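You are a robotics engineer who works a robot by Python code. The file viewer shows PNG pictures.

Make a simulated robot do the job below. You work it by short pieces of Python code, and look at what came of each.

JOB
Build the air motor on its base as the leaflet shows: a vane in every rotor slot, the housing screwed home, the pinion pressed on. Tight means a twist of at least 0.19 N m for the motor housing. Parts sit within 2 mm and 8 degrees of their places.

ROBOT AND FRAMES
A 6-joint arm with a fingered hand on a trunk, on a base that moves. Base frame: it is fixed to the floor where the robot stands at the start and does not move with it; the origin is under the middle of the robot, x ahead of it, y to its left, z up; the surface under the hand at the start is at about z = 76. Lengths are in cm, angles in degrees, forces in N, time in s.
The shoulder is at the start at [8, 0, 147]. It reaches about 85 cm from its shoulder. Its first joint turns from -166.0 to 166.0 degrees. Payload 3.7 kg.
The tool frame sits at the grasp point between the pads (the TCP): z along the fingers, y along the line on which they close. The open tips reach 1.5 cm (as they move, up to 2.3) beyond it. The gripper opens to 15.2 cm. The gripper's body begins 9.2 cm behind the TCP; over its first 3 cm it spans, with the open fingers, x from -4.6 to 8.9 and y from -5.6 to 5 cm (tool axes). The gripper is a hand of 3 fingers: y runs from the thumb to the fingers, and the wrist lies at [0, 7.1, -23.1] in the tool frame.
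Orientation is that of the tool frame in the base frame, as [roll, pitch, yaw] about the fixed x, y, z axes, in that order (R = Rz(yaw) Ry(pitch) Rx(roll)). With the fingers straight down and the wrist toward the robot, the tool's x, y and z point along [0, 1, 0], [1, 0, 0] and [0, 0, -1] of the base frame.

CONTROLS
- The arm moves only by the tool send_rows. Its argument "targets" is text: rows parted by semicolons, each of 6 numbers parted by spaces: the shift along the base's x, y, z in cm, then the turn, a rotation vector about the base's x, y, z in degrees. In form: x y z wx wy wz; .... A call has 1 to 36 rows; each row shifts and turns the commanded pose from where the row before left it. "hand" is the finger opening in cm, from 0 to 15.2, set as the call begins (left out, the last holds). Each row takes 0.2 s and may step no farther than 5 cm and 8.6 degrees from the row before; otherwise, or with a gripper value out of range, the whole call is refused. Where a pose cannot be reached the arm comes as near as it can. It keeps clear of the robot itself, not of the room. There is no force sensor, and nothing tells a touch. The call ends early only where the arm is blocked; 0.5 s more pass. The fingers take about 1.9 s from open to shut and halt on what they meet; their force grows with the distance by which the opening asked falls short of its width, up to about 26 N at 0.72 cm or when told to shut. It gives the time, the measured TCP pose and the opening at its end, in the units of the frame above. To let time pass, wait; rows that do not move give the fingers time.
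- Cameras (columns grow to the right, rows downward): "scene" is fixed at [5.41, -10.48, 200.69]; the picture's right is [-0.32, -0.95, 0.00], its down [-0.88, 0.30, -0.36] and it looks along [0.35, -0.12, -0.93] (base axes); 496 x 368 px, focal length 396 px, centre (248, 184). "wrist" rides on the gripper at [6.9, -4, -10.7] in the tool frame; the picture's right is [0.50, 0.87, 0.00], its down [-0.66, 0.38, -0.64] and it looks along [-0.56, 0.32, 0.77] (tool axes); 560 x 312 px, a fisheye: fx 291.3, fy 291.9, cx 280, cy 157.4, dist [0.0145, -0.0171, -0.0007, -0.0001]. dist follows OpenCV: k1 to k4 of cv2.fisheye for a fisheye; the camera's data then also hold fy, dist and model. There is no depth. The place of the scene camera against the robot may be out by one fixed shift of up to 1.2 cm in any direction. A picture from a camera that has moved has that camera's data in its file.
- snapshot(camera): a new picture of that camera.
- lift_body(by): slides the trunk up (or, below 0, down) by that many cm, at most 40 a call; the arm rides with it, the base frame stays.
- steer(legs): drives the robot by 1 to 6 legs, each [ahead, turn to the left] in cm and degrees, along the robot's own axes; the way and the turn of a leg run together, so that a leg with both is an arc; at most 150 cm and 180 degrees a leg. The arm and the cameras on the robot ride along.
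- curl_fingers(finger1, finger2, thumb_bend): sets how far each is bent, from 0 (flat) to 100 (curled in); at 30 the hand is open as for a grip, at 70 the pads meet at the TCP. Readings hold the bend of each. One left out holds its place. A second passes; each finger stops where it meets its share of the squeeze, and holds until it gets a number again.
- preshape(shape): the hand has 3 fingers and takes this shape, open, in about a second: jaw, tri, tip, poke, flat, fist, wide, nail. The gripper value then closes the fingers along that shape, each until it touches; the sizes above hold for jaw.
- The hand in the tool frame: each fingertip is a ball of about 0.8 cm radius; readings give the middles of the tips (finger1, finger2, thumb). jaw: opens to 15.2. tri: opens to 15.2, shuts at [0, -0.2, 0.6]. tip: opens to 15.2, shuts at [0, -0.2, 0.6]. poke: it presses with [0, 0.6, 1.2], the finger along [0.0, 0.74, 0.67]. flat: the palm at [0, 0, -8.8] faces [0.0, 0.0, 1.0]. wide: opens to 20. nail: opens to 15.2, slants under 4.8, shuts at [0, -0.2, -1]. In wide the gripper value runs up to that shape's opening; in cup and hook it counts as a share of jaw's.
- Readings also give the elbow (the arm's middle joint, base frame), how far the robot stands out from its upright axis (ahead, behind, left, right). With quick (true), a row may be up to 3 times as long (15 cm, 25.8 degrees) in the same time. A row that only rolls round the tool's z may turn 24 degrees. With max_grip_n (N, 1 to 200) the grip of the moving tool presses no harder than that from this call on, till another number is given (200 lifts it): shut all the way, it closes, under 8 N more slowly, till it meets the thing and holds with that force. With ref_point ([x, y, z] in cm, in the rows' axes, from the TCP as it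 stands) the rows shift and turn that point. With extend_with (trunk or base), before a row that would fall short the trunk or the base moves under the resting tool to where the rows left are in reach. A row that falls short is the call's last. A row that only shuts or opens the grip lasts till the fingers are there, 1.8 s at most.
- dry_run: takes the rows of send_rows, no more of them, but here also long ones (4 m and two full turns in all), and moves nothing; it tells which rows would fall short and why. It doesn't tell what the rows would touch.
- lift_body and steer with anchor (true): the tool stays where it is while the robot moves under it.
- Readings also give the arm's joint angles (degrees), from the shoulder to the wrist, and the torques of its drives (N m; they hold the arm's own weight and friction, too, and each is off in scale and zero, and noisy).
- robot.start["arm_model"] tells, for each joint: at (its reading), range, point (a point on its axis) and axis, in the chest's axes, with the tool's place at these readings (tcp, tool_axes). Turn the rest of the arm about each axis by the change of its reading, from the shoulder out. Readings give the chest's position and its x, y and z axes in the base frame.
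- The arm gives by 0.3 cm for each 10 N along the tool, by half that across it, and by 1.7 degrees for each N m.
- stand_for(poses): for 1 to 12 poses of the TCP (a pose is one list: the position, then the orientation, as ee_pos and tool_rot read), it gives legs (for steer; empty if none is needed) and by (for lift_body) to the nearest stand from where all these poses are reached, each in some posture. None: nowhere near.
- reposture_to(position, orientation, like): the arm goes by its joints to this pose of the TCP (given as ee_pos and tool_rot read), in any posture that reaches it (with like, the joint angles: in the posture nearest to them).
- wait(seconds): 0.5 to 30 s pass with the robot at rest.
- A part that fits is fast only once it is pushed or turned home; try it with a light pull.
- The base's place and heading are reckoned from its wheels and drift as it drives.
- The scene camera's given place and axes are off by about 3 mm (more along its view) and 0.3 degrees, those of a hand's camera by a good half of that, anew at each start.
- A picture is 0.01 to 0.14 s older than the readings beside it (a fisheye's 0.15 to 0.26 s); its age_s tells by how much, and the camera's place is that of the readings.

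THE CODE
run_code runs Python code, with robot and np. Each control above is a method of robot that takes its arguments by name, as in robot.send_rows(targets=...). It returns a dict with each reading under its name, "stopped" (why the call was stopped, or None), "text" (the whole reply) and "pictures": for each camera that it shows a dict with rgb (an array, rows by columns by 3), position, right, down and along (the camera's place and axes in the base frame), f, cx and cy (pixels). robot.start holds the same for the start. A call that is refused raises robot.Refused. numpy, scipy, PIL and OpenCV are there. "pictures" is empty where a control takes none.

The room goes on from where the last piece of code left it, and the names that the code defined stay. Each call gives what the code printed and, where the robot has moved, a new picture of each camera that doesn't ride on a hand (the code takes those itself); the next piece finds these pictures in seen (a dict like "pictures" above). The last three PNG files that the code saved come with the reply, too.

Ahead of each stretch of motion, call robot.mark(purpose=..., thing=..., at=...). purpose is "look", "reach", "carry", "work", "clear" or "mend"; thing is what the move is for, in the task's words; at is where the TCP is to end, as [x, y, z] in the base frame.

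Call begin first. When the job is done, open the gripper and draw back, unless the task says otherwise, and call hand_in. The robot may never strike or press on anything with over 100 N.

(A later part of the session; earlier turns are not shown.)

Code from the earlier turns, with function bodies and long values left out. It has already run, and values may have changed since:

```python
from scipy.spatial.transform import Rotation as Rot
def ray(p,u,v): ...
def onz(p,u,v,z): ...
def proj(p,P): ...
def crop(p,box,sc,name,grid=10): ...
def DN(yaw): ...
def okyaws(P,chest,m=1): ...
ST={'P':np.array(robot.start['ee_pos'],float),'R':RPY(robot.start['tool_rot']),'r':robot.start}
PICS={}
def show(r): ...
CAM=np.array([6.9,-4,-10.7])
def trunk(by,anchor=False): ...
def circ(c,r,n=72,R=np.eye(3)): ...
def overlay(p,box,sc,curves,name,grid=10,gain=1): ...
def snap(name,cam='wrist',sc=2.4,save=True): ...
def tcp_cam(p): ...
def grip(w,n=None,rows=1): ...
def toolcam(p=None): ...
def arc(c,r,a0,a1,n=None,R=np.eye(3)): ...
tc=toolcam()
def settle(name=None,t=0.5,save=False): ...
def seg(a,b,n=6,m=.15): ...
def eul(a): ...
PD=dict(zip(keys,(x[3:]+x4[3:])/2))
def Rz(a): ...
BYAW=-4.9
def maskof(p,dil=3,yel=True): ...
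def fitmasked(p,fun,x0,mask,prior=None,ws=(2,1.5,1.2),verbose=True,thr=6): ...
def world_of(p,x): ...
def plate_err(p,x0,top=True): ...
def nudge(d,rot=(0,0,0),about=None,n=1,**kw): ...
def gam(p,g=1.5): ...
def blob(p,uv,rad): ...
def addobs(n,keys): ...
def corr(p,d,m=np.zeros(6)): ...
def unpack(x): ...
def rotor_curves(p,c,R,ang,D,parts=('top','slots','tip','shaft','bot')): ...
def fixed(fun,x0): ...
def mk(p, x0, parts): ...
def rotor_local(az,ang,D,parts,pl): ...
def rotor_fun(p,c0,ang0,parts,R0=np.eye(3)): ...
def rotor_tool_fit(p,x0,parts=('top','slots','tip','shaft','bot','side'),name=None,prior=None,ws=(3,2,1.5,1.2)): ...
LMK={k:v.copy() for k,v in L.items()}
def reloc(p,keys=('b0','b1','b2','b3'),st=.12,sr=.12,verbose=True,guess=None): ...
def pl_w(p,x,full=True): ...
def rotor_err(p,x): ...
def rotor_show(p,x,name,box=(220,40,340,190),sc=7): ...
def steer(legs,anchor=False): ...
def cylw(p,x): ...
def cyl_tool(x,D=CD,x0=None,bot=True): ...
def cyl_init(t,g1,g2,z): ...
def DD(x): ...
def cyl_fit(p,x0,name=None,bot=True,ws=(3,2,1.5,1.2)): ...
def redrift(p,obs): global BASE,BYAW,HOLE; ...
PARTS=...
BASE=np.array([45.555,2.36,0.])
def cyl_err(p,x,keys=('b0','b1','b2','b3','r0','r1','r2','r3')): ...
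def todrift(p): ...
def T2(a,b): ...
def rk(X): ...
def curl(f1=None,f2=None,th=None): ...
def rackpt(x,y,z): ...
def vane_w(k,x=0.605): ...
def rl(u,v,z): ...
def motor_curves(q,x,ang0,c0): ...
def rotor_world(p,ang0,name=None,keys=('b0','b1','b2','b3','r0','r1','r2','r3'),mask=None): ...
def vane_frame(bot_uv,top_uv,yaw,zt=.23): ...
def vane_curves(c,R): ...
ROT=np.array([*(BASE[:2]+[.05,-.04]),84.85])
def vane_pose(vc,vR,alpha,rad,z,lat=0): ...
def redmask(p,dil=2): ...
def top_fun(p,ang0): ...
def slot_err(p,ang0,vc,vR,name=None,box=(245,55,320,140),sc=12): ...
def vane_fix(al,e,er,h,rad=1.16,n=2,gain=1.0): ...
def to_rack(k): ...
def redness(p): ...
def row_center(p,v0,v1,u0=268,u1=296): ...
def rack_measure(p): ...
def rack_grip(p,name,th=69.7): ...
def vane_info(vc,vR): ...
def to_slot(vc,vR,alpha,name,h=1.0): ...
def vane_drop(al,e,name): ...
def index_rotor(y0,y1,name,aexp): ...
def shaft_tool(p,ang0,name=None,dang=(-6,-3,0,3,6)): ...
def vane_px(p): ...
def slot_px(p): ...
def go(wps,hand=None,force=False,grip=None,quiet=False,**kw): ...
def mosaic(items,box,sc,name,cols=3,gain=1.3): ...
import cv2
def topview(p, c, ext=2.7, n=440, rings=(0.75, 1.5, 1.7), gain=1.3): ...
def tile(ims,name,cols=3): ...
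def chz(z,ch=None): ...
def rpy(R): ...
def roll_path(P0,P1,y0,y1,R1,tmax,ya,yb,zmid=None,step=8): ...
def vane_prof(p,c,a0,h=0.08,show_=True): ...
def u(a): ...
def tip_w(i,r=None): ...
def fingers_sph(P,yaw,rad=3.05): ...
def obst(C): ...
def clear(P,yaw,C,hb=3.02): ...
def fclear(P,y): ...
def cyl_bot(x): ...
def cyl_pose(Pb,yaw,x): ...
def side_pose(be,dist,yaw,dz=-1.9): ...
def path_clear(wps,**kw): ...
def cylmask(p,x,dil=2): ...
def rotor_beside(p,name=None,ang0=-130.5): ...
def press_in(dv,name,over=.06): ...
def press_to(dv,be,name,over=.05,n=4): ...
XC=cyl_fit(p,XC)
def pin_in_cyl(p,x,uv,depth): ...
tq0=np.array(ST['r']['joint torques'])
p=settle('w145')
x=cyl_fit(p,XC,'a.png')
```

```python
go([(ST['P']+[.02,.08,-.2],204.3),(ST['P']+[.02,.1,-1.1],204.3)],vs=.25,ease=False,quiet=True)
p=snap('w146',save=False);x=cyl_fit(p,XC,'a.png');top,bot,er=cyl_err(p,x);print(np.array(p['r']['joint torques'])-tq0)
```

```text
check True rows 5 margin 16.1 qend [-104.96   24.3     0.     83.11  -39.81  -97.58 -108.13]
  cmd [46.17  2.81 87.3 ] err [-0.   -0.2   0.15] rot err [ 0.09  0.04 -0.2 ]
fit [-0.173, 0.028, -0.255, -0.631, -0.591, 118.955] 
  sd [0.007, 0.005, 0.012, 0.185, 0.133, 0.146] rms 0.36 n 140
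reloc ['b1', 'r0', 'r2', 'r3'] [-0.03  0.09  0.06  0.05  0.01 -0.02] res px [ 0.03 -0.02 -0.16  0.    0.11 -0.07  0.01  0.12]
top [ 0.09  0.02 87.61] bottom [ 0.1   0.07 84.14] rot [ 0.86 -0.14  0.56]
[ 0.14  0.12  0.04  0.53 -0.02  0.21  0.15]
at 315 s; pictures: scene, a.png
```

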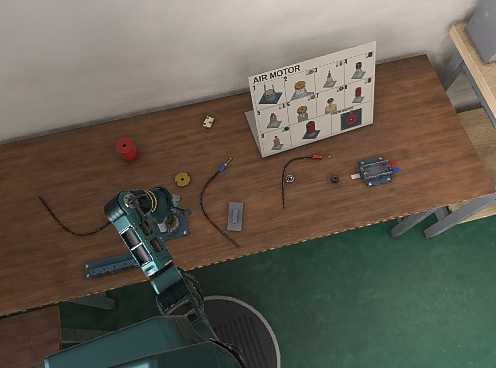

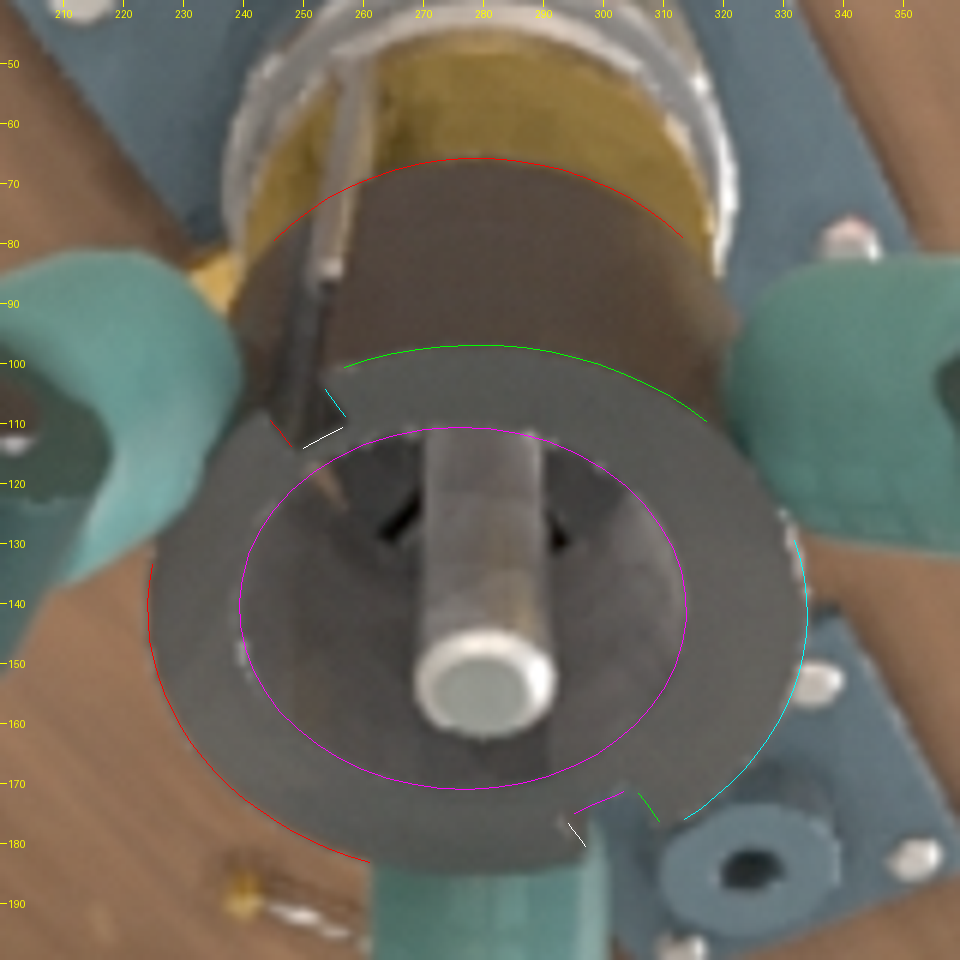

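```python
go([((46.22,2.88,84.5),204.3)],vs=.6,quiet=True)
p=snap('w147',save=False);x=cyl_fit(p,XC,bot=False);top,bot,er=cyl_err(p,x);print(np.array(p['r']['joint torques'])-tq0)
if top[2]<84.9:
    robot.mark(purpose='clear',thing='cylinder',at=[46.2,2.9,92])
    grip(7.0,rows=2)
    p=snap('w148',save=False);d,a=shaft_tool(p,-130.5);c=tcp_cam(p)[0]+d
    print('    ',' '.join('%3.0f'%(100*t) for t in np.arange(0.5,2.05,.05)));vane_prof(p,c,a,h=.05)
    crop(gam(p,1.4),(200,40,360,200),6,'a.png');tile([topview(p,c,n=700,rings=(.62,1.41,1.6))],'b.png',1)
```

```text
check True rows 6 margin 17.9 qend [-105.03   23.83    0.     77.76  -39.47  -93.14 -104.35]
  cmd [46.22  2.88 84.5 ] err [ 0.   -0.19  0.06] rot err [ 0.05  0.13 -0.3 ]
fit [-0.218, 0.041, -0.193, -0.461, -0.578, 118.867] 
  sd [0.014, 0.009, 0.022, 0.315, 0.289, 0.248] rms 0.40 n 104
reloc ['b1', 'r0', 'r2', 'r3'] [-0.02  0.02  0.04  0.04 -0.02 -0.02] res px [ 0.04 -0.04  0.    0.3   0.01 -0.29 -0.05  0.07]
top [ 0.1   0.09 84.8 ] bottom [ 0.12  0.13 81.33] rot [ 0.63 -0.27  0.61]
[-1.    0.3   0.08  0.28  0.57  0.26  0.27]
t 318.2 pos [46.28, 2.81, 84.52] rot [179.8, 0.0, -156.0] w 6.97 stop None 
  q [-104.7, 23.7, 0.0, 78.2, -39.4, -93.5, -104.4] tq [0.21, 12.11, 0.67, 5.0, -0.55, 0.2, 0.06] 
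  tips [[3.82, 2.25, 0.61], [-3.7, 2.13, 0.57], [-0.08, -4.32, 0.53]] chest [1.45, 5.94, 135.53] [1.66, 5.87, -89.8]
rotor [  46.12    2.96   85.   -130.34] rel. TCP [0.05 0.04 0.42]
      50  55  60  65  70  75  80  85  90  95 100 105 110 115 120 125 130 135 140 145 150 155 160 165 170 175 180 185 190 195 200
 230  15  18  24  32  43  53  59  62  63  65  68  70  72  76  78  78  78  76  67  51  33  23  17  14  11   8   5   4   3   3   3
 302   9  11  15  24  37  48  53  55  58  58  58  57  56  55  56  53  52  50  43  30  15   6   2   2   3   3   4   4   5   6   7
  14  13  13  14  15  19  25  34  43  51  58  62  64  65  65  65  64  59  49  36  24  16  13  11   9   8   6   4   4   5   5   4
  86  34  35  36  34  32  29  26  24  23  25  28  33  38  44  47  49  44  36  24  15   9   6   5   4   4   4   3   3   4   7   9
 158  12  14  18  26  35  44  50  55  58  61  61  60  59  61  64  64  61  51  34  18   8   6   6   5   5   5   5   5   6   7   7
at 318 s; pictures: scene, a.png, b.png
```

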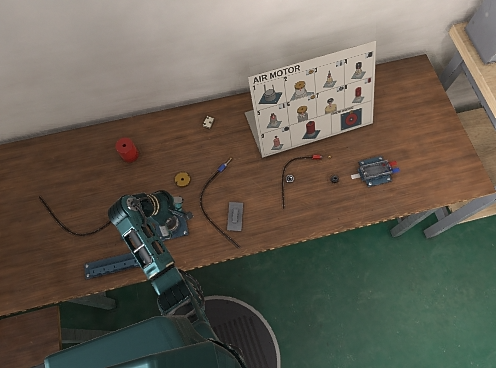

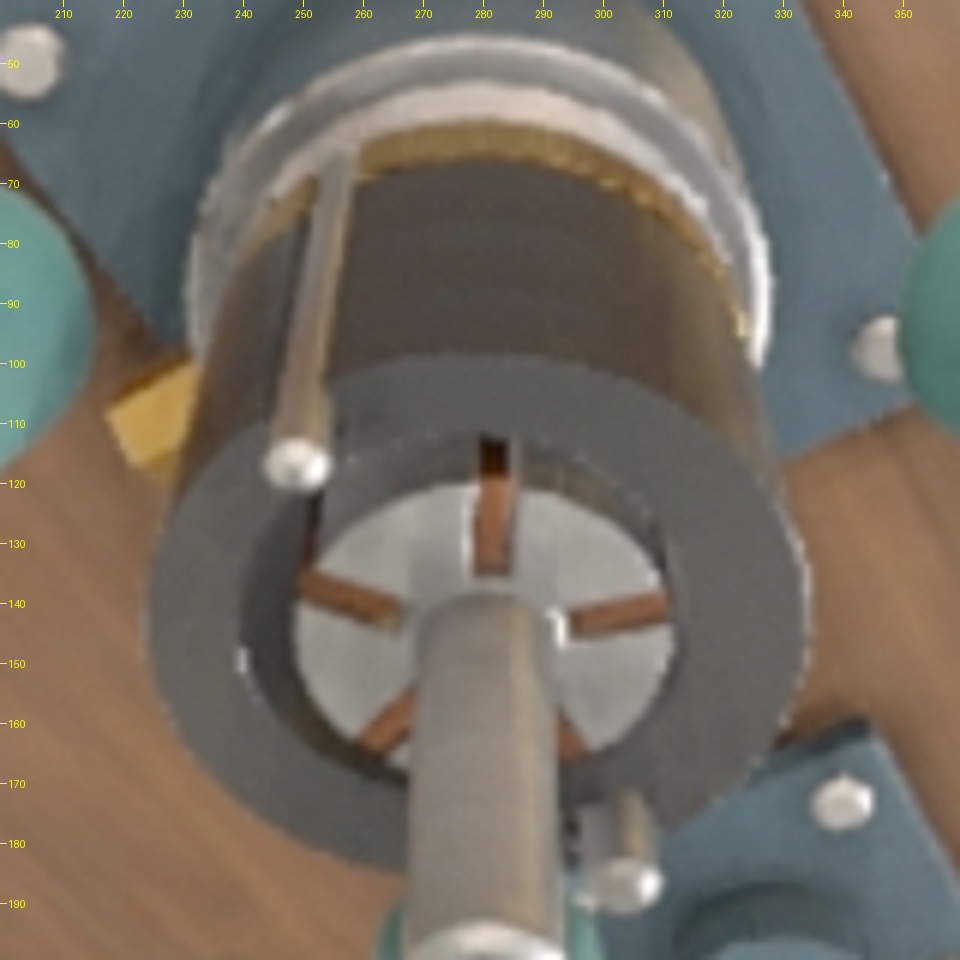

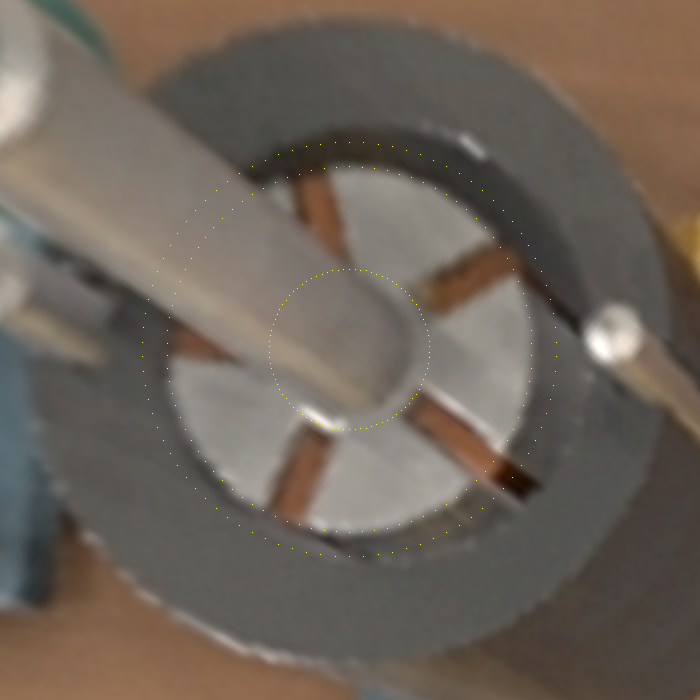

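```python
print({k:np.round(v,2) for k,v in PARTS.items()})
for r_ in (48,54,58,62,66):
    for zt in (76.4,82):
        print('r',r_,'z',zt,[(z,okyaws(np.array([8+r_,0,zt]),(0,0,z,0),m=3)) for z in (105,112,119,126,133,140)])
for r_ in (28,32,36,40):
    for zt in (85,):
        print('r',r_,'z',zt,[(z,okyaws(np.array([8+r_,0,zt]),(0,0,z,0),m=3)) for z in (119,126,133,140,144,148)])
```

```text
{'pl1': array([60.61, -5.03, 76.85]), 'bearing': array([ 48.65, -39.4 ,  76.82]), 'pinion': array([ 43.41, -53.5 ,  77.5 ]), 'housing': array([75.41,  9.8 , 76.1 ])}
r 48 z 76.4 [(105, [(-70, -50), (230, 250)]), (112, [(-70, -20), (200, 250)]), (119, [(-70, 0), (180, 250)]), (126, [(-80, 30), (150, 260)]), (133, [(-80, 10), (170, 260)]), (140, [(-80, -30), (210, 260)])]
r 48 z 82 [(105, '-'), (112, [(-70, -40), (220, 250)]), (119, [(-70, -20), (200, 250)]), (126, [(-70, 0), (180, 250)]), (133, [(-80, 50), (130, 260)]), (140, [(-80, 10), (170, 260)])]
r 54 z 76.4 [(105, [(-70, -20), (200, 250)]), (112, [(-70, 0), (180, 250)]), (119, [(-70, 20), (160, 250)]), (126, [(-80, 0), (180, 260)]), (133, [(-80, -40), (220, 260)]), (140, '-')]
r 54 z 82 [(105, [(-70, -40), (220, 250)]), (112, [(-70, -20), (200, 250)]), (119, [(-70, 0), (180, 250)]), (126, [(-80, 20), (160, 260)]), (133, [(-80, -10), (190, 260)]), (140, [(-80, -50), (230, 260)])]
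r 58 z 76.4 [(105, [(-70, 10), (170, 250)]), (112, [(-70, 0), (180, 250)]), (119, [(-80, -10), (190, 260)]), (126, [(-80, -40), (220, 260)]), (133, '-'), (140, '-')]
r 58 z 82 [(105, [(-70, -10), (190, 250)]), (112, [(-70, 10), (170, 250)]), (119, [(-70, 0), (180, 250)]), (126, [(-80, -20), (200, 260)]), (133, [(-80, -40), (220, 260)]), (140, '-')]
r 62 z 76.4 [(105, [(-70, -20), (200, 250)]), (112, [(-80, -30), (210, 260)]), (119, [(-80, -50), (230, 260)]), (126, '-'), (133, '-'), (140, '-')]
r 62 z 82 [(105, [(-70, -20), (200, 250)]), (112, [(-70, -20), (200, 250)]), (119, [(-80, -30), (210, 260)]), (126, [(-80, -50), (230, 260)]), (133, '-'), (140, '-')]
r 66 z 76.4 [(105, [(-80, -60), (240, 260)]), (112, [(-80, -70), (250, 260)]), (119, '-'), (126, '-'), (133, '-'), (140, '-')]
r 66 z 82 [(105, [(-70, -50), (230, 250)]), (112, [(-80, -60), (240, 260)]), (119, [(-80, -80), (260, 260)]), (126, '-'), (133, '-'), (140, '-')]
r 28 z 85 [(119, '-'), (126, [(-70, -40), (220, 250)]), (133, [(-80, -20), (200, 260)]), (140, [(-80, 0), (180, 260)]), (144, [(-80, 10), (170, 260)]), (148, [(-80, 30), (150, 260)])]
r 32 z 85 [(119, '-'), (126, [(-70, -40), (220, 250)]), (133, [(-80, -10), (190, 260)]), (140, [(-80, 0), (180, 260)]), (144, [(-80, 20), (160, 260)]), (148, [(-80, 40), (140, 260)])]
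r 36 z 85 [(119, [(-70, -70), (250, 250)]), (126, [(-70, -30), (210, 250)]), (133, [(-80, -10), (190, 260)]), (140, [(-80, 10), (170, 260)]), (144, [(-80, 30), (150, 260)]), (148, [(-80, 260)])]
r 40 z 85 [(119, [(-70, -50), (230, 250)]), (126, [(-70, -20), (200, 250)]), (133, [(-80, -10), (190, 260)]), (140, [(-80, 20), (160, 260)]), (144, [(-80, 50), (130, 260)]), (148, [(-80, 50), (130, 260)])]
at 318 s; pictures: none, as the robot has not moved
```

```python
chn=(7.9,-.4,139.5,0)
for nm,P in (('plate',(60.6,-5.03,76.35)),('plate hi',(60.6,-5.03,82)),('over',(46.2,2.8,90.5)),('seat',(46.2,2.8,85.2)),('bearing',(48.65,-39.4,76.35)),('park',(55,-1.5,91))):
    print(nm,okyaws(np.array(P),chn,m=3))
print(okyaws(np.array((55,-1.5,91)),chz(139.5),m=3))
for r_ in (30,32,34):
    print(r_,[(z,okyaws(np.array([8+r_,0,z]),(0,0,148,0),m=2)) for z in (81,82,83,84,85)])
```

```text
plate [(-80, -10), (180, 250)]
plate hi [(-80, 30), (140, 250)]
over [(-70, -10), (200, 260)]
seat [(-70, 10), (190, 260)]
bearing [(-130, -110), (190, 210)]
park [(-80, -10), (180, 250)]
[(-80, 10), (180, 260)]
30 [(81, [(-80, 260)]), (82, [(-80, 260)]), (83, [(-80, 60), (120, 260)]), (84, [(-80, 50), (130, 260)]), (85, [(-80, 40), (140, 260)])]
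32 [(81, [(-80, 260)]), (82, [(-80, 260)]), (83, [(-80, 260)]), (84, [(-80, 60), (130, 260)]), (85, [(-80, 40), (140, 260)])]
34 [(81, [(-80, 260)]), (82, [(-80, 260)]), (83, [(-80, 260)]), (84, [(-80, 260)]), (85, [(-80, 50), (130, 260)])]
at 318 s; pictures: none, as the robot has not moved
```

```python
robot.mark(purpose='clear',thing='cylinder',at=[46.2,2.9,88.5])
trunk(4.0)
robot.mark(purpose='reach',thing='second end plate',at=[60.6,-5.0,76.4])
go([(ST['P']+[0,0,2.2],206),((49,1.3,91.5),213),((55,-1.5,90),225)],vs=2.5)
r=steer([[9.9,89.8]],anchor=True);print(r['text'])
p=snap('w149');crop(p,(0,0,560,312),2,'a.png',grid=20)
```

```text
t 319.3 pos [46.21, 2.77, 88.63] rot [179.8, 0.0, -156.0] w 6.97 stop None 
  q [-104.7, 23.7, 0.0, 78.3, -39.4, -93.6, -104.5] tq [0.09, 12.39, 0.75, 5.44, -0.59, 0.14, 0.02] 
  tips [[3.82, 2.25, 0.61], [-3.7, 2.13, 0.57], [-0.08, -4.32, 0.53]] chest [1.51, 6.03, 139.56] [1.66, 5.87, -89.8]
  cmd [46.22  2.88 88.5 ] err [-0.01 -0.11  0.13]
check True rows 6 margin 20.4 qend [ -96.24   34.8     0.     61.76  -31.92  -71.93 -125.2 ]
t 320.9 pos [55.01, -1.54, 90.21] rot [179.7, 0.0, -135.1] w 6.97 stop None 
  q [-96.1, 34.8, 0.0, 62.4, -31.6, -72.6, -125.5] tq [0.5, 14.97, 0.74, 5.31, -0.38, 0.47, 0.04] 
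  tips [[3.82, 2.25, 0.61], [-3.7, 2.13, 0.57], [-0.08, -4.32, 0.53]] chest [1.62, 6.03, 139.54] [1.66, 5.87, -89.8]
  cmd [55.  -1.5 90. ] err [ 0.01 -0.04  0.21] rot err [ 0.21  0.21 -0.1 ]
t 333.9 pos [55.02, -1.69, 90.18] rot [179.8, -0.1, -135.0] w 6.97 stop None 
  q [-6.1, 9.2, 0.0, 103.5, -30.1, -85.9, -133.8] tq [0.63, 9.13, 0.8, 4.88, -0.32, 0.56, 0.04] 
  tips [[3.82, 2.25, 0.61], [-3.7, 2.13, 0.57], [-0.08, -4.32, 0.53]] chest [7.88, -0.53, 139.52] [7.99, -0.46, 0.2]
  stands out [53.4, 26.8, 30.4, 30.4] elbow [24.95, 0.8, 106.28]
clock: 333.9
ee_pos: [55.02, -1.69, 90.18]
tool_rot: [179.8, -0.1, -135.0]
gripper_width: 6.97
shape: jaw
bend: [51.0, 52.0, 52.0]
fingertips: [[3.82, 2.25, 0.61], [-3.7, 2.13, 0.57], [-0.08, -4.32, 0.53]]
joint angles: [-6.1, 9.2, 0.0, 103.5, -30.1, -85.9, -133.8]
joint torques: [0.63, 9.13, 0.8, 4.88, -0.32, 0.56, 0.04]
elbow: [24.95, 0.8, 106.28]
trunk travel left (down, up): [-75.5, 8.5]
robot x, y, heading: [7.99, -0.46, 0.2]
stands out: [53.4, 26.8, 30.4, 30.4]
chest position: [7.88, -0.53, 139.52]
chest axes: [[1.0, 0.0035, 0.0004], [-0.0035, 1.0, 0.0], [-0.0004, 0.0, 1.0]]
at 334 s; pictures: scene, w149.png, a.png
```

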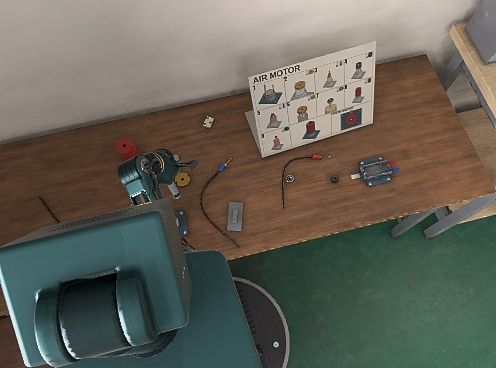

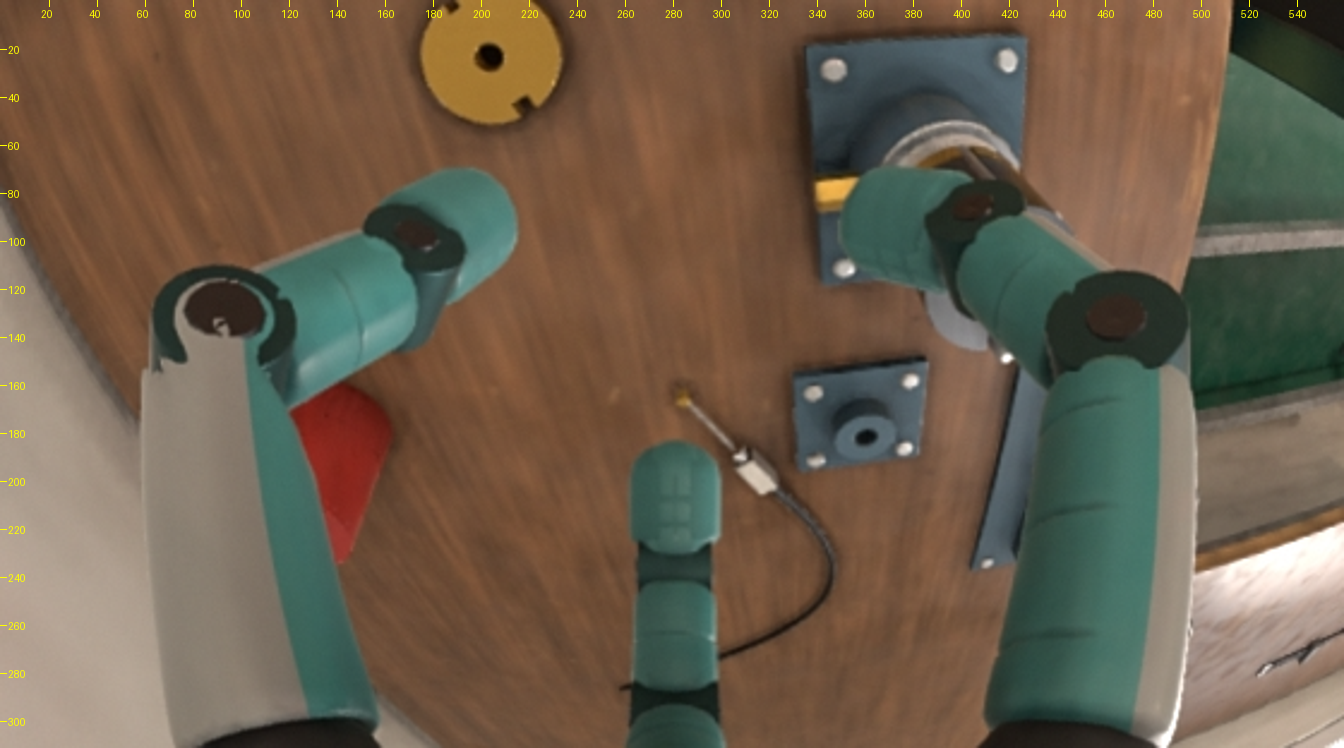

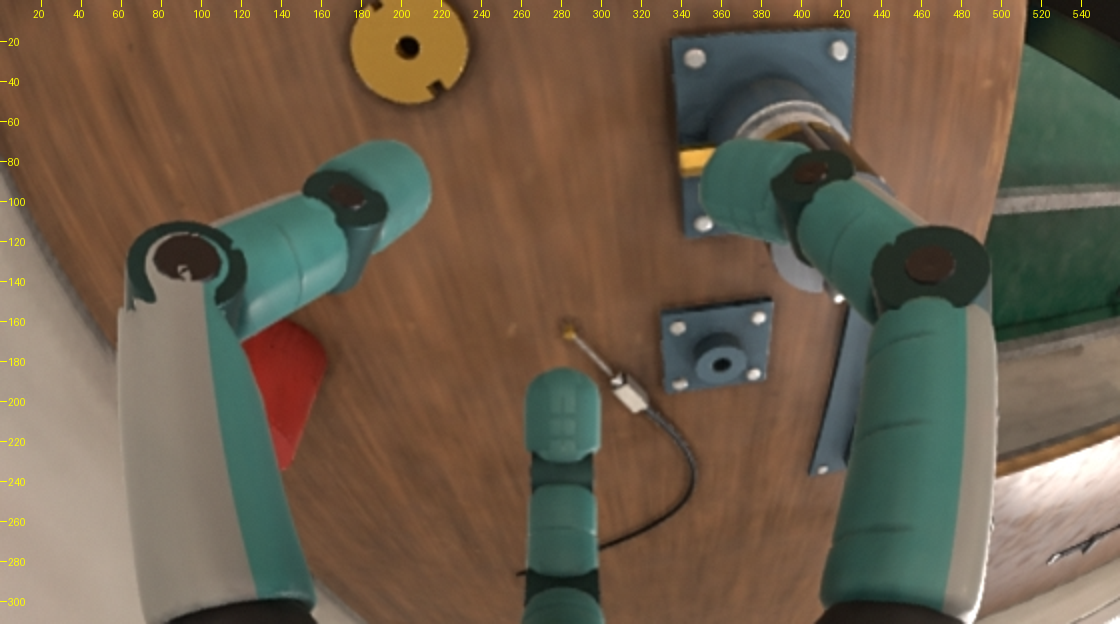

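```python
obs={}
for uv in [(347,29),(419,25),(351,111),(338.5,163),(379,158),(376.5,186),(339.5,191)]:
    k=min(LMK,key=lambda k:np.linalg.norm(proj(p,LMK[k])[0]-uv));print(k,proj(p,LMK[k])[0],uv);obs[k]=uv
B0=BASE.copy()
redrift(p,obs)
ROT=ROT+(BASE-B0);print(ROT,PARTS,PD)
c=onz(p,203.3,23.3,76.85);w=onz(p,216.5,41,76.85);n_=onz(p,188.5,4.5,76.85)
print(c,np.degrees(np.arctan2(*(w-c)[1::-1])),np.degrees(np.arctan2(*(c-n_)[1::-1])))
overlay(p,(160,0,250,65),10,[circ(c,2.51),circ(c,.53)],'a.png',grid=5)
```

```text
b1 [348.31  31.53] (347, 29)
b3 [420.09  27.33] (419, 25)
b0 [352.7  113.63] (351, 111)
r1 [339.96 164.98] (338.5, 163)
r3 [380.23 159.84] (379, 158)
r2 [377.95 187.68] (376.5, 186)
r0 [341.29 193.17] (339.5, 191)
drift [ 0.06 -0.27  0.06 -0.26] res [ 0.12  0.18  0.02 -0.04 -0.19 -0.13 -0.02  0.12  0.01 -0.15  0.09 -0.04 -0.04 -0.  ]
BASE [46.17  2.57  0.  ] -5.705498164774873 HOLE [46.19  2.57 81.45]
[46.22  2.53 84.85] {'pl1': array([60.64, -5.37, 76.85]), 'bearing': array([ 48.53, -39.68,  76.82]), 'pinion': array([ 43.22, -53.76,  77.5 ]), 'housing': array([75.51,  9.39, 76.1 ])} {'R': np.float64(2.5093549105394315), 'h': np.float64(0.5335760617014387), 't': np.float64(0.7354392431951843), 'ww': np.float64(0.33821917797068757), 'wr': np.float64(1.8835713987007279), 'nw': np.float64(0.2274113545250217), 'nr': np.float64(2.0819439480994917)}
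[60.5  -5.53 76.85] 105.7582194461197 107.04466417385596
at 334 s; pictures: a.png
```

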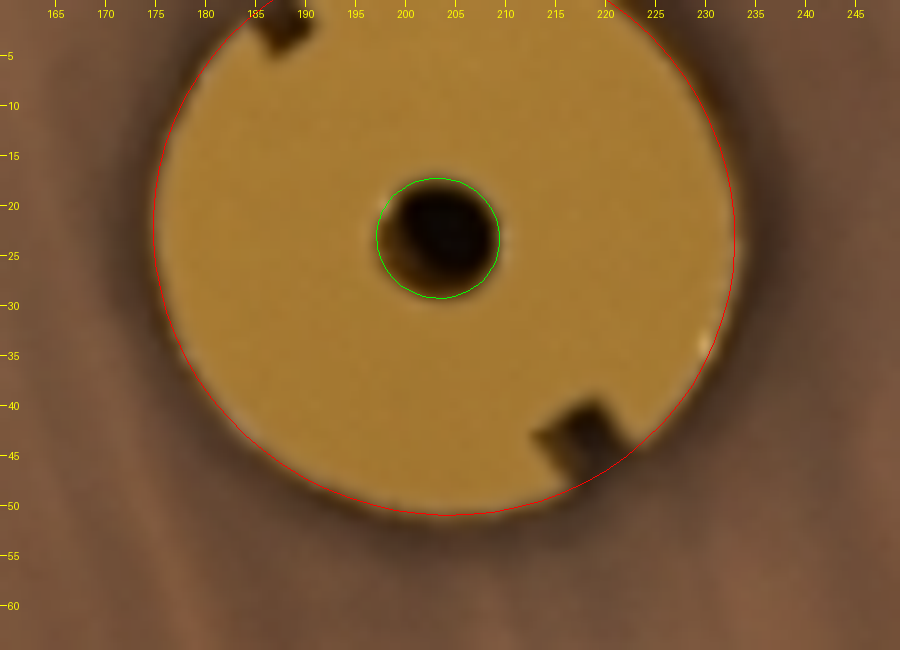

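```python
def plate2(x,D=PD,bot=True):
    """x: top centre in the tool, tilts, tool azimuth of the wide notch"""
    Rt=eul([x[3],x[4],0]);R=Rt@Rz(x[5]);c=np.array(x[:3])
    C=[arc([0,0,0],D['R'],11,171,44),arc([0,0,0],D['R'],189,349,44),circ([0,0,0],D['h'],30)]
    for s in(1,-1): C+=[seg([D['wr'],s*D['ww'],0],[2.45,s*D['ww'],0]),seg([-D['nr'],s*D['nw'],0],[-2.45,s*D['nw'],0])]
    C+=[seg([D['wr'],-D['ww'],0],[D['wr'],D['ww'],0]),seg([-D['nr'],-D['nw'],0],[-D['nr'],D['nw'],0])]
    C=[k@R.T+c for k in C]
    if bot: C.append(arc([0,0,D['t']],D['R'],-50,10,20)@Rt.T+c)
    return C
def plate_fit(p,x0,name=None,bot=True,prior=None,ws=(3,2,1.5,1.2),box=(200,50,360,200),mask=None):
    t=toolcam(p);m=maskof(p,2,False)
    if mask is not None: m=m|mask
    x,g=fitmasked(t,lambda x:plate2(x,PD,bot),x0,m,prior=prior,ws=ws)
    if name: overlay(t,box,6,g(x),name,gain=1.3)
    return x
robot.mark(purpose='reach',thing='second end plate',at=[60.5,-5.5,76.4])
r=robot.preshape(shape='nail');ST['r']=r;show(r)
ST['R']=DN(225)
go([((59.6,-4.9,83),226.5),((60.5,-5.45,80),226.5),((60.5,-5.45,78.6),226.5)],hand=5.8,grip=15,vs=2.2)
p=settle('w150');P_,R_=tcp_cam(p)
x=plate_fit(p,[*(R_.T@(c-P_)),0,0,120],'a.png',prior=[1,1,1,.3,.3,10],box=(200,30,360,180));print(R_@x[:3],P_+R_@x[:3])
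```

```text
t 334.8 pos [55.07, -1.72, 90.16] rot [179.7, -0.1, -135.1] w 14.23 stop None 
  q [-6.1, 9.2, 0.0, 103.5, -30.1, -85.9, -133.8] tq [0.17, 8.97, 0.77, 5.19, -0.43, 0.48, 0.08] 
  tips [[7.3, 4.18, 0.52], [-7.32, 4.2, 0.68], [-0.02, -8.3, 0.67]] chest [7.98, -0.54, 139.43] [7.99, -0.46, 0.2]
check True rows 8 margin 31.1 qend [   0.3    17.76    0.     65.96  -31.87  -56.78 -125.28]
t 336.9 pos [60.43, -5.38, 78.64] rot [179.6, -0.3, -133.5] w 6.26 stop None 
  q [0.3, 18.3, 0.0, 65.0, -31.8, -56.8, -125.2] tq [-0.05, 11.54, 0.65, 4.97, -0.52, 0.52, 0.09] 
  tips [[3.12, 1.84, -0.4], [-3.08, 1.84, -0.32], [-0.02, -4.08, 0.33]] chest [7.97, -0.54, 139.43] [7.99, -0.46, 0.2]
  cmd [60.5  -5.45 78.6 ] err [-0.07  0.07  0.04] rot err [ 0.06  0.5  -0.  ]
t 337.4 pos [60.44, -5.38, 78.63] rot [179.8, -0.2, -133.5] w 5.78 stop None 
  q [0.3, 18.2, 0.0, 65.1, -31.9, -56.8, -125.2] tq [0.26, 10.55, 0.81, 5.29, -0.42, 0.38, 0.05] 
  tips [[3.19, 1.79, -0.41], [-3.23, 1.84, -0.28], [-0.01, -3.65, -0.28]] chest [7.98, -0.54, 139.43] [7.99, -0.46, 0.2]
  tcp by cam [60.47 -5.45 78.58]
fit [-0.058, -0.019, 1.527, 0.789, 0.259, 121.728] 
  sd [0.008, 0.005, 0.014, 0.19, 0.172, 0.113] rms 0.29 n 175
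[ 0.04  0.03 -1.53] [60.51 -5.42 77.05]
at 337 s; pictures: scene, a.png
```

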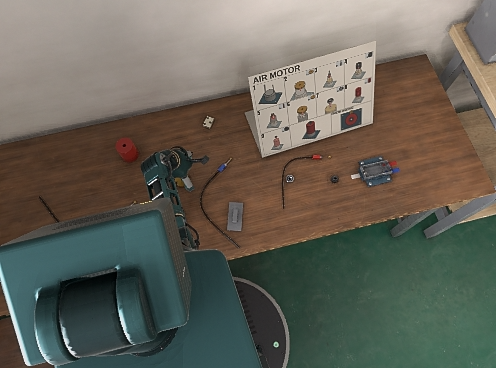

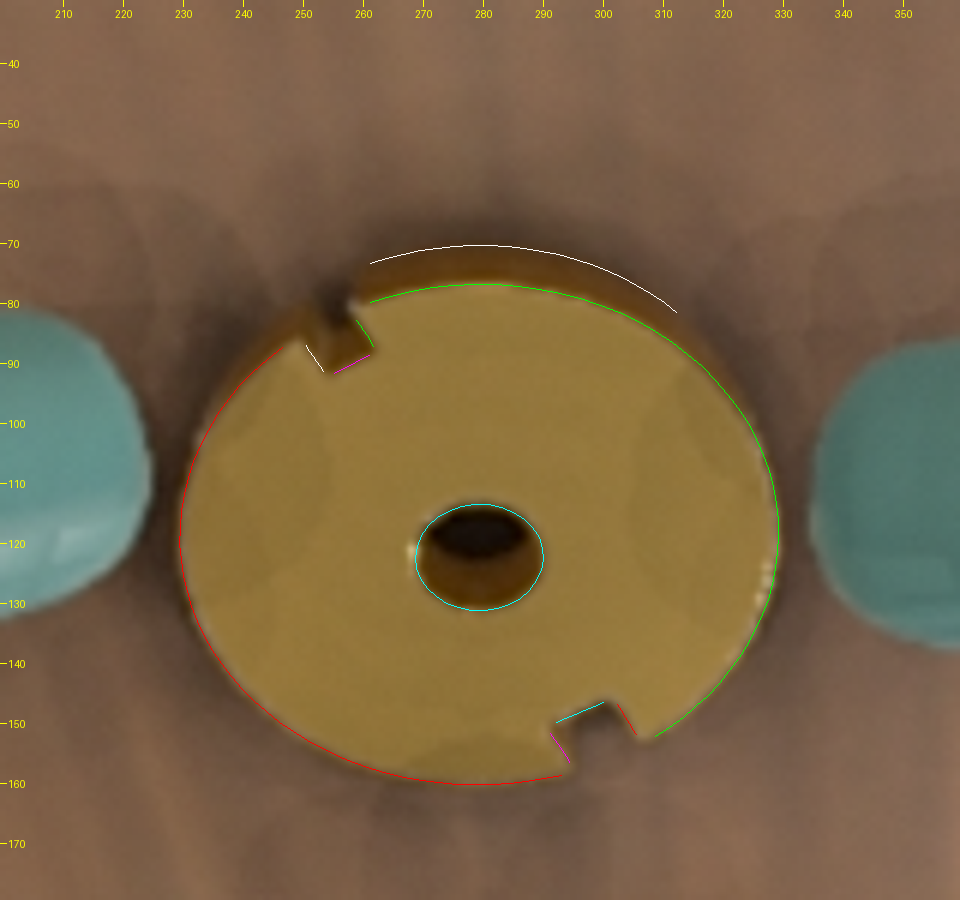

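```python
for k,z in (('w14',3.7),('w15',0),('w16',-.4),('w17',-.4),('w18',-.4),('w20',-.4)):
    q=PICS[k];xx=plate_fit(q,[0,0,z,0,0,240],prior=[1,1,1,2,2,10],ws=(4,3,2,1.5,1.2));print(k,q['r']['ee_pos'],q['r']['fingertips'],q['r']['joint torques'],'top z',q['r']['ee_pos'][2]-xx[2])
```

```text
fit [0.107, -0.012, 3.663, 0.315, 0.006, 237.183] 
  sd [0.006, 0.004, 0.013, 0.166, 0.17, 0.126] rms 0.21 n 178
w14 [38.83, -39.07, 80.58] [[3.18, 1.91, -0.34], [-3.2, 1.88, -0.28], [-0.07, -3.7, -0.37]] [0.21, 14.43, 0.66, 5.04, -0.57, 0.14, 0.06] top z 76.9170631274855
fit [-0.068, -0.023, -0.049, 0.313, -0.147, 237.479] 
  sd [0.006, 0.004, 0.01, 0.137, 0.137, 0.14] rms 0.25 n 176
w15 [38.68, -39.01, 76.83] [[3.18, 1.91, -0.34], [-3.2, 1.88, -0.28], [-0.07, -3.7, -0.37]] [0.3, 14.89, 0.83, 4.43, -0.6, 0.16, 0.11] top z 76.87946632672629
fit [-0.015, -0.059, -0.408, 0.235, 0.416, 237.461] 
  sd [0.007, 0.004, 0.011, 0.131, 0.151, 0.141] rms 0.23 n 142
w16 [38.62, -38.92, 76.46] [[2.63, 1.46, -0.78], [-2.6, 1.51, -0.83], [0.05, -3.3, -0.68]] [0.25, 12.75, 0.82, 3.87, -0.2, 0.05, 0.03] top z 76.86827265001355
fit [-0.042, -0.013, -0.454, 0.324, 0.146, 237.415] 
  sd [0.008, 0.005, 0.013, 0.147, 0.167, 0.182] rms 0.25 n 139
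w17 [38.62, -38.95, 76.46] [[2.47, 1.53, -0.91], [-2.6, 1.46, -0.93], [0.0, -3.08, -0.76]] [-0.01, 12.64, 0.91, 4.24, -0.27, 0.01, 0.01] top z 76.91403576690121
fit [-0.049, -0.02, -0.429, -0.739, 1.323, 236.727] 
  sd [0.008, 0.005, 0.013, 0.156, 0.175, 0.209] rms 0.26 n 139
w18 [38.7, -38.92, 77.47] [[2.47, 1.53, -0.91], [-2.56, 1.54, -0.94], [-0.02, -2.99, -0.82]] [0.31, 15.63, 0.84, 5.06, -0.67, 0.1, 0.08] top z 77.89897429276604
fit [-0.109, -0.043, -0.337, -3.125, 4.281, 236.535] 
  sd [0.012, 0.008, 0.019, 0.25, 0.315, 0.41] rms 0.35 n 118
w20 [45.39, 2.35, 92.22] [[2.52, 1.41, -1.1], [-2.52, 1.47, -0.76], [0.02, -3.02, -0.76]] [0.52, 9.68, 0.87, 4.78, 0.53, 0.66, 0.04] top z 92.55699642064147
at 337 s; pictures: none, as the robot has not moved
```

```python
tq0=np.array(ST['r']['joint torques'])
go([((60.54,-5.42,77.0),226.5)],vs=.8,quiet=True)
go([((60.54,-5.42,76.55),226.5)],vs=.24,ease=False,hand=5.25,grip=15,quiet=True)
p=settle('w151');x=plate_fit(p,[0,0,-.4,0,0,121.7],'a.png',prior=[1,1,1,1,1,10]);print(np.array(p['r']['joint torques'])-tq0)
```

```text
check True rows 4 margin 47.2 qend [   0.26   18.81    0.     60.72  -33.47  -53.27 -122.47]
  cmd [60.54 -5.42 77.  ] err [ 0.12  0.14 -0.09] rot err [-0.01  0.28 -0.1 ]
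check True rows 2 margin 49.9 qend [   0.26   19.14    0.     59.16  -33.98  -52.25 -121.62]
  cmd [60.54 -5.42 76.55] err [ 0.06  0.05 -0.04] rot err [-0.01  0.28 -0.  ]
t 339.9 pos [60.58, -5.37, 76.48] rot [179.8, -0.2, -133.5] w 5.12 stop None 
  q [0.2, 19.7, 0.0, 58.1, -34.0, -52.2, -121.5] tq [0.27, 11.09, 0.82, 5.06, -0.38, 0.36, 0.06] 
  tips [[2.98, 1.72, -0.74], [-2.94, 1.65, -0.66], [0.06, -3.55, -0.67]] chest [7.98, -0.54, 139.43] [7.99, -0.46, 0.2]
  tcp by cam [60.47 -5.21 76.52]
fit [-0.015, 0.01, -0.505, 0.514, -0.077, 121.559] 
  sd [0.008, 0.005, 0.012, 0.147, 0.151, 0.102] rms 0.28 n 171
[ 0.01  0.54  0.01 -0.23  0.04 -0.02  0.01]
at 340 s; pictures: scene, a.png
```

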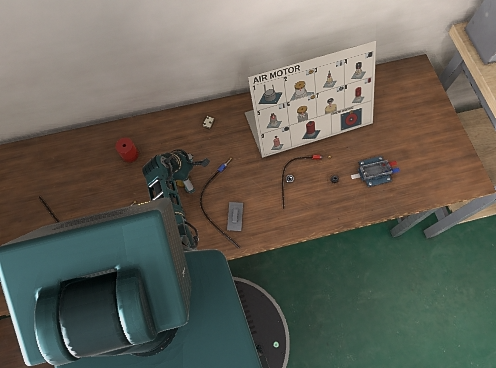

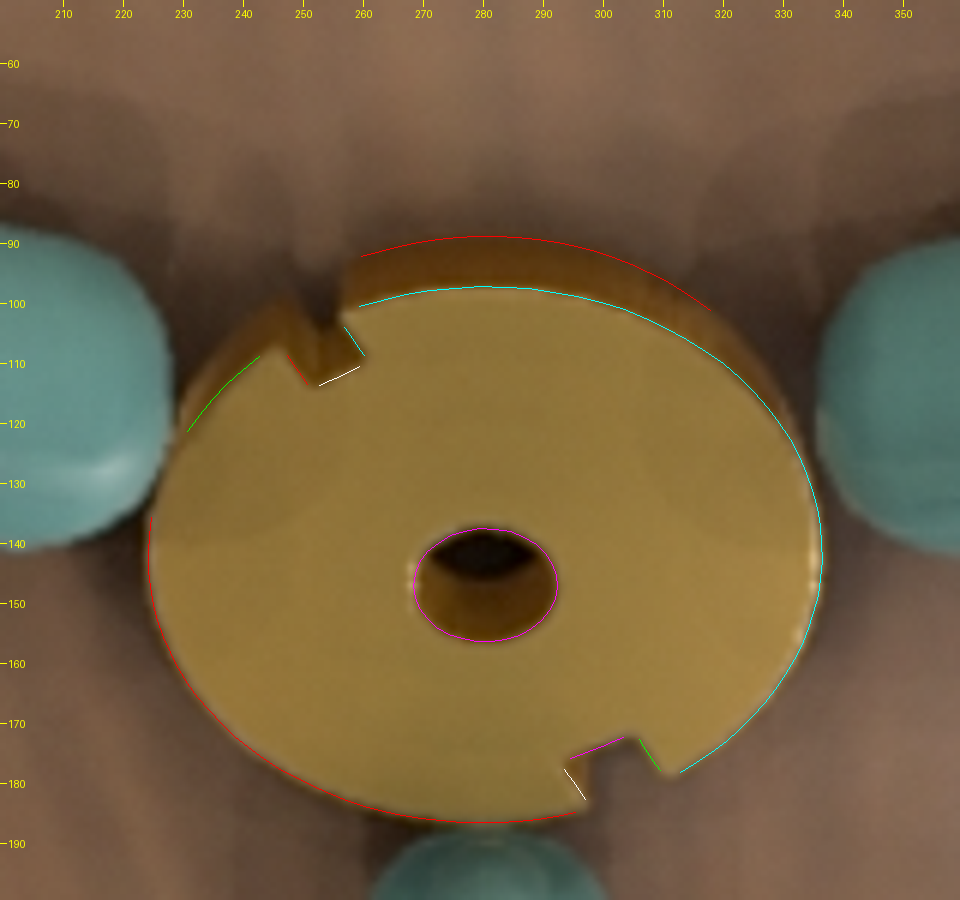

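```python
grip(0,15,rows=3)
p=snap('w152',save=False);x=plate_fit(p,x,prior=[1,1,1,2,2,10])
robot.mark(purpose='carry',thing='second end plate',at=[46.2,2.55,85.2])
nudge([0,0,1.2],n=4)
p=snap('w153',save=False);x=plate_fit(p,x,'a.png',prior=[1,1,1,3,3,10])
```

```text
t 341.4 pos [60.57, -5.37, 76.51] rot [179.8, -0.2, -133.5] w 4.49 stop None 
  q [0.2, 19.7, 0.0, 58.2, -34.0, -52.2, -121.5] tq [0.47, 11.16, 0.77, 5.19, -0.28, 0.32, 0.04] 
  tips [[2.44, 1.48, -0.98], [-2.5, 1.48, -1.01], [0.04, -3.18, -0.91]] chest [7.96, -0.53, 139.43] [7.99, -0.46, 0.2]
fit [-0.011, -0.102, -0.498, 0.493, 0.233, 121.41] 
  sd [0.01, 0.006, 0.016, 0.177, 0.194, 0.121] rms 0.27 n 144
check True rows 4 margin 48.2 qend [   0.27   18.36    0.     63.12  -32.69  -54.9  -123.81]
t 342.6 pos [60.64, -5.38, 77.75] rot [179.8, -0.2, -133.5] w 4.48 stop None 
  q [0.2, 18.7, 0.0, 62.5, -32.7, -55.0, -123.7] tq [0.25, 11.38, 0.74, 5.52, -0.37, 0.37, 0.04] 
  tips [[2.44, 1.48, -0.98], [-2.53, 1.35, -0.98], [0.02, -3.13, -0.94]] chest [7.99, -0.54, 139.43] [7.99, -0.46, 0.2]
  cmd [60.54 -5.42 77.75] err [0.1  0.04 0.  ] rot err [-0.01  0.28 -0.  ]
fit [-0.002, -0.113, -0.483, 0.165, 0.288, 121.558] 
  sd [0.011, 0.007, 0.017, 0.202, 0.223, 0.144] rms 0.30 n 142
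at 343 s; pictures: scene, a.png
```

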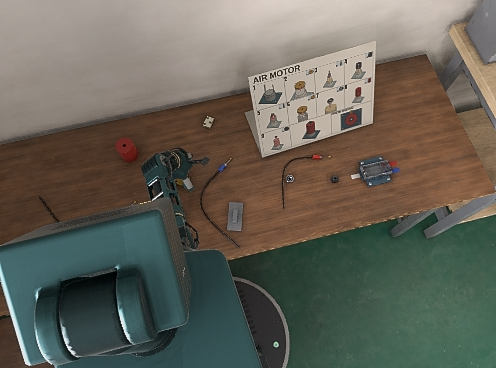

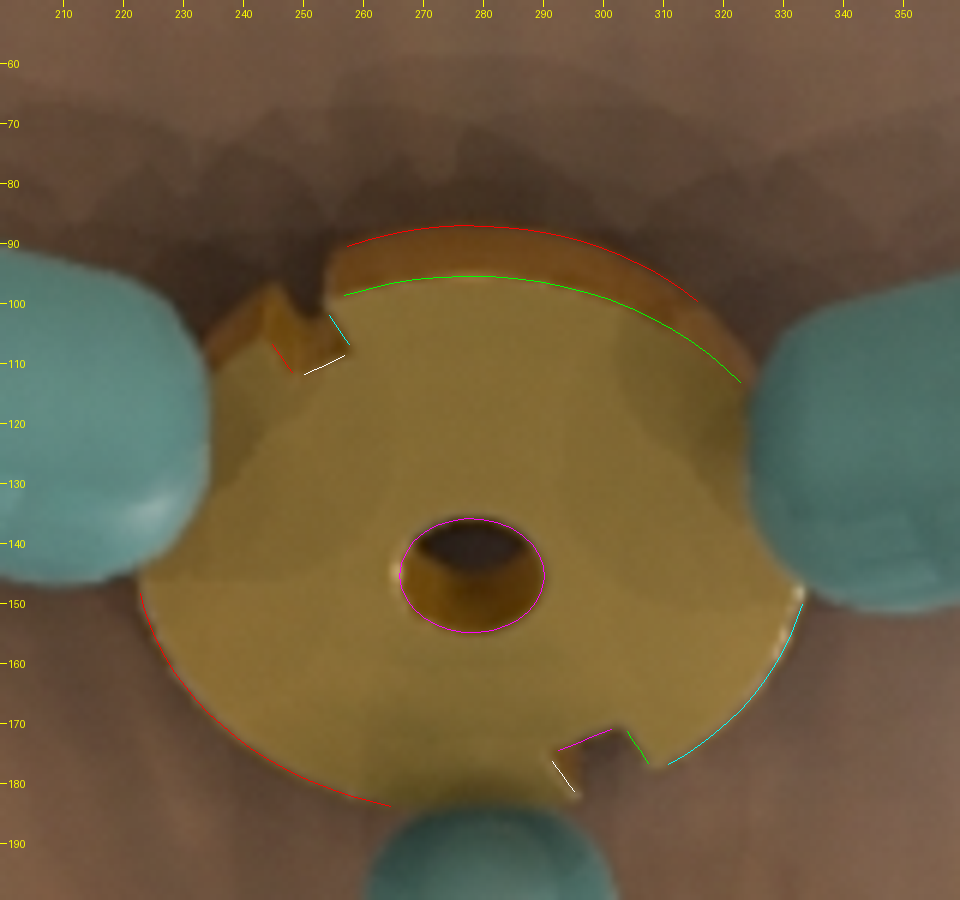

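```python
XP=x.copy();yw=BYAW+90+XP[5];Pt=np.array([ROT[0],ROT[1],89.4])-DN(yw)@np.r_[XP[:2],0];print(Pt,yw)
go([((60.0,-5.1,82),224),((55,-2.3,89.8),215),(Pt+[1.5,-.8,1.0],yw),(Pt+[0,0,.7],yw),(Pt,yw)],vs=2.0,quiet=True)
p=settle('w154');x=plate_fit(p,XP,'a.png',prior=[1,1,1,4,4,10],box=(200,30,360,200))
```

```text
[46.17  2.63 89.4 ] 205.85232440286208
check True rows 14 margin 10.3 qend [ -19.13   -0.36    0.    113.75  -41.1  -103.73 -110.18]
  cmd [46.17  2.63 89.4 ] err [ 0.07 -0.15 -0.07] rot err [ 0.41  0.31 -0.05]
t 346.3 pos [46.25, 2.47, 89.36] rot [179.5, -0.1, -154.2] w 4.03 stop None 
  q [-18.7, -0.2, 0.0, 113.6, -40.6, -103.7, -110.5] tq [0.33, 6.79, 0.93, 5.2, -0.6, 0.29, 0.07] 
  tips [[2.44, 1.48, -0.98], [-2.53, 1.35, -0.98], [0.01, -3.14, -0.77]] chest [7.99, -0.54, 139.43] [7.99, -0.46, 0.2]
  tcp by cam [46.04  2.6  89.36]
fit [-0.019, -0.115, -0.445, -0.469, -0.413, 121.233] 
  sd [0.016, 0.01, 0.025, 0.305, 0.365, 0.209] rms 0.41 n 137
at 346 s; pictures: scene, a.png
```

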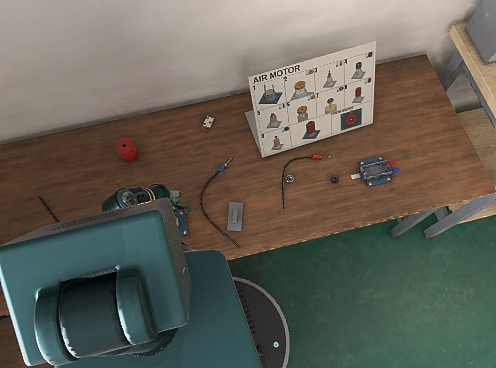

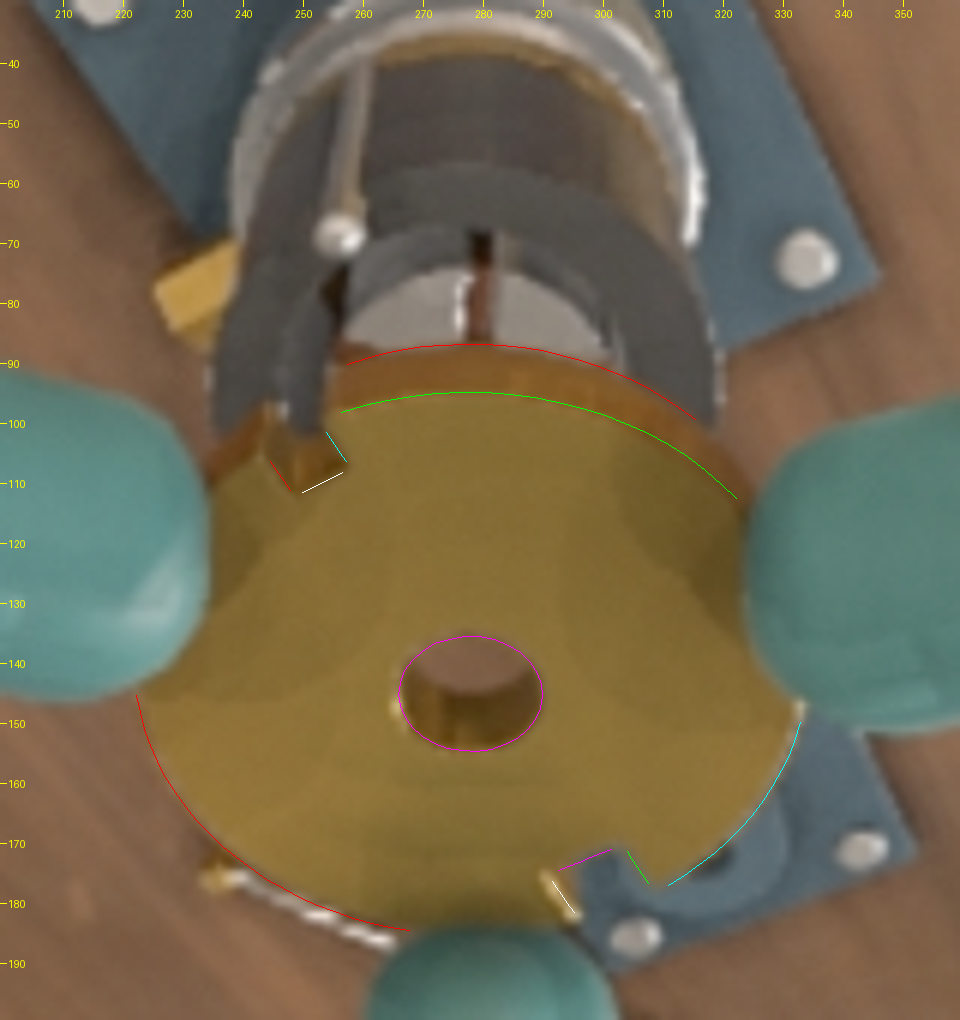

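```python
def plate_err(p,x,keys=('b0','b1','b2','b3','r0','r1','r2','r3')):
    q=reloc(p,keys);P,R=tcp_cam(q);Ro=R@eul([x[3],x[4],0])@Rz(x[5]);top=P+R@x[:3];bot=top+Ro[:,2]*PD['t']
    er=np.degrees(Rot.from_matrix(Ro@DN(BYAW+90).T).as_rotvec())
    print('top',top-BASE,'bottom',bot-BASE,'rot',er);return top-BASE,bot-BASE,er,q
def platemask(p,x,dil=2):
    Ro=eul([x[3],x[4],0]);t=toolcam(p);b=np.array(x[:3])+Ro@[0,0,PD['t']]
    uv=np.vstack([proj(t,circ(x[:3],2.51,R=Ro)),proj(t,circ(b,2.51,R=Ro))])
    m=np.zeros(p['rgb'].shape[:2],np.uint8);cv2.fillConvexPoly(m,cv2.convexHull(np.round(uv).astype(np.int32)),1)
    return cv2.dilate(m,np.ones((2*dil+1,2*dil+1),np.uint8))>0
top,bot,er,q=plate_err(p,x)
g=top_fun(q,-130.3);xr,gg=fitmasked(q,g,[*ROT,-130.3,0,0],maskof(p,2,False)|platemask(p,x),prior=[.3,.3,.03,3,.05,.05],ws=(3,2,1.5,1.2,1),thr=5)
print('rotor',xr[:3]-BASE,'cyl',xr[:2]+xr[4:6]-BASE[:2])
overlay(q,(220,30,340,110),8,gg(xr),'a.png',gain=1.3)
# reference from the picture with the free shaft (old frame)
LM_new={k:v.copy() for k,v in LMK.items()};B_new=BASE.copy()
dy=np.degrees(np.radians(-0.26))
for k in LMK: LMK[k]=Rz(0.26)@(LM_new[k]-B_new)+B0
q8=reloc(PICS['w148'],('b0','b1','b2','b3','r0','r1','r2','r3'))
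ROTn=ROT.copy();ROT=np.r_[B0[:2]+[.1,.08],84.8];d8,a8=shaft_tool(q8,-130.3,'b.png');print('w148 rotor',tcp_cam(q8)[0]+d8-B0)
ROT=ROTn
for k in LMK: LMK[k]=LM_new[k]
```

```text
reloc ['b1', 'b2', 'r0', 'r2'] [-0.01 -0.04 -0.06  0.01  0.01 -0.08] res px [ 0.09 -0.42 -0.2   0.32  0.2   0.22 -0.11 -0.2 ]
top [-0.06 -0.1  89.75] bottom [-0.06 -0.09 89.01] rot [0.99 0.22 0.27]
fit [46.196, 2.604, 84.848, -130.528, 0.061, -0.019] 
  sd [0.011, 0.014, 0.031, 0.677, 0.01, 0.011] rms 0.32 n 72
rotor [ 0.03  0.04 84.85] cyl [0.09 0.02]
reloc ['b1', 'r0', 'r2', 'r3'] [-0.04 -0.1  -0.08 -0.03  0.01 -0.05] res px [ 0.04 -0.06 -0.02  0.14 -0.03 -0.32 -0.02  0.11]
rotor [  46.11    2.89   84.85 -130.29] rel. TCP [0.07 0.08 0.35]
w148 rotor [ 0.01  0.05 84.85]
at 346 s; pictures: a.png, b.png
```

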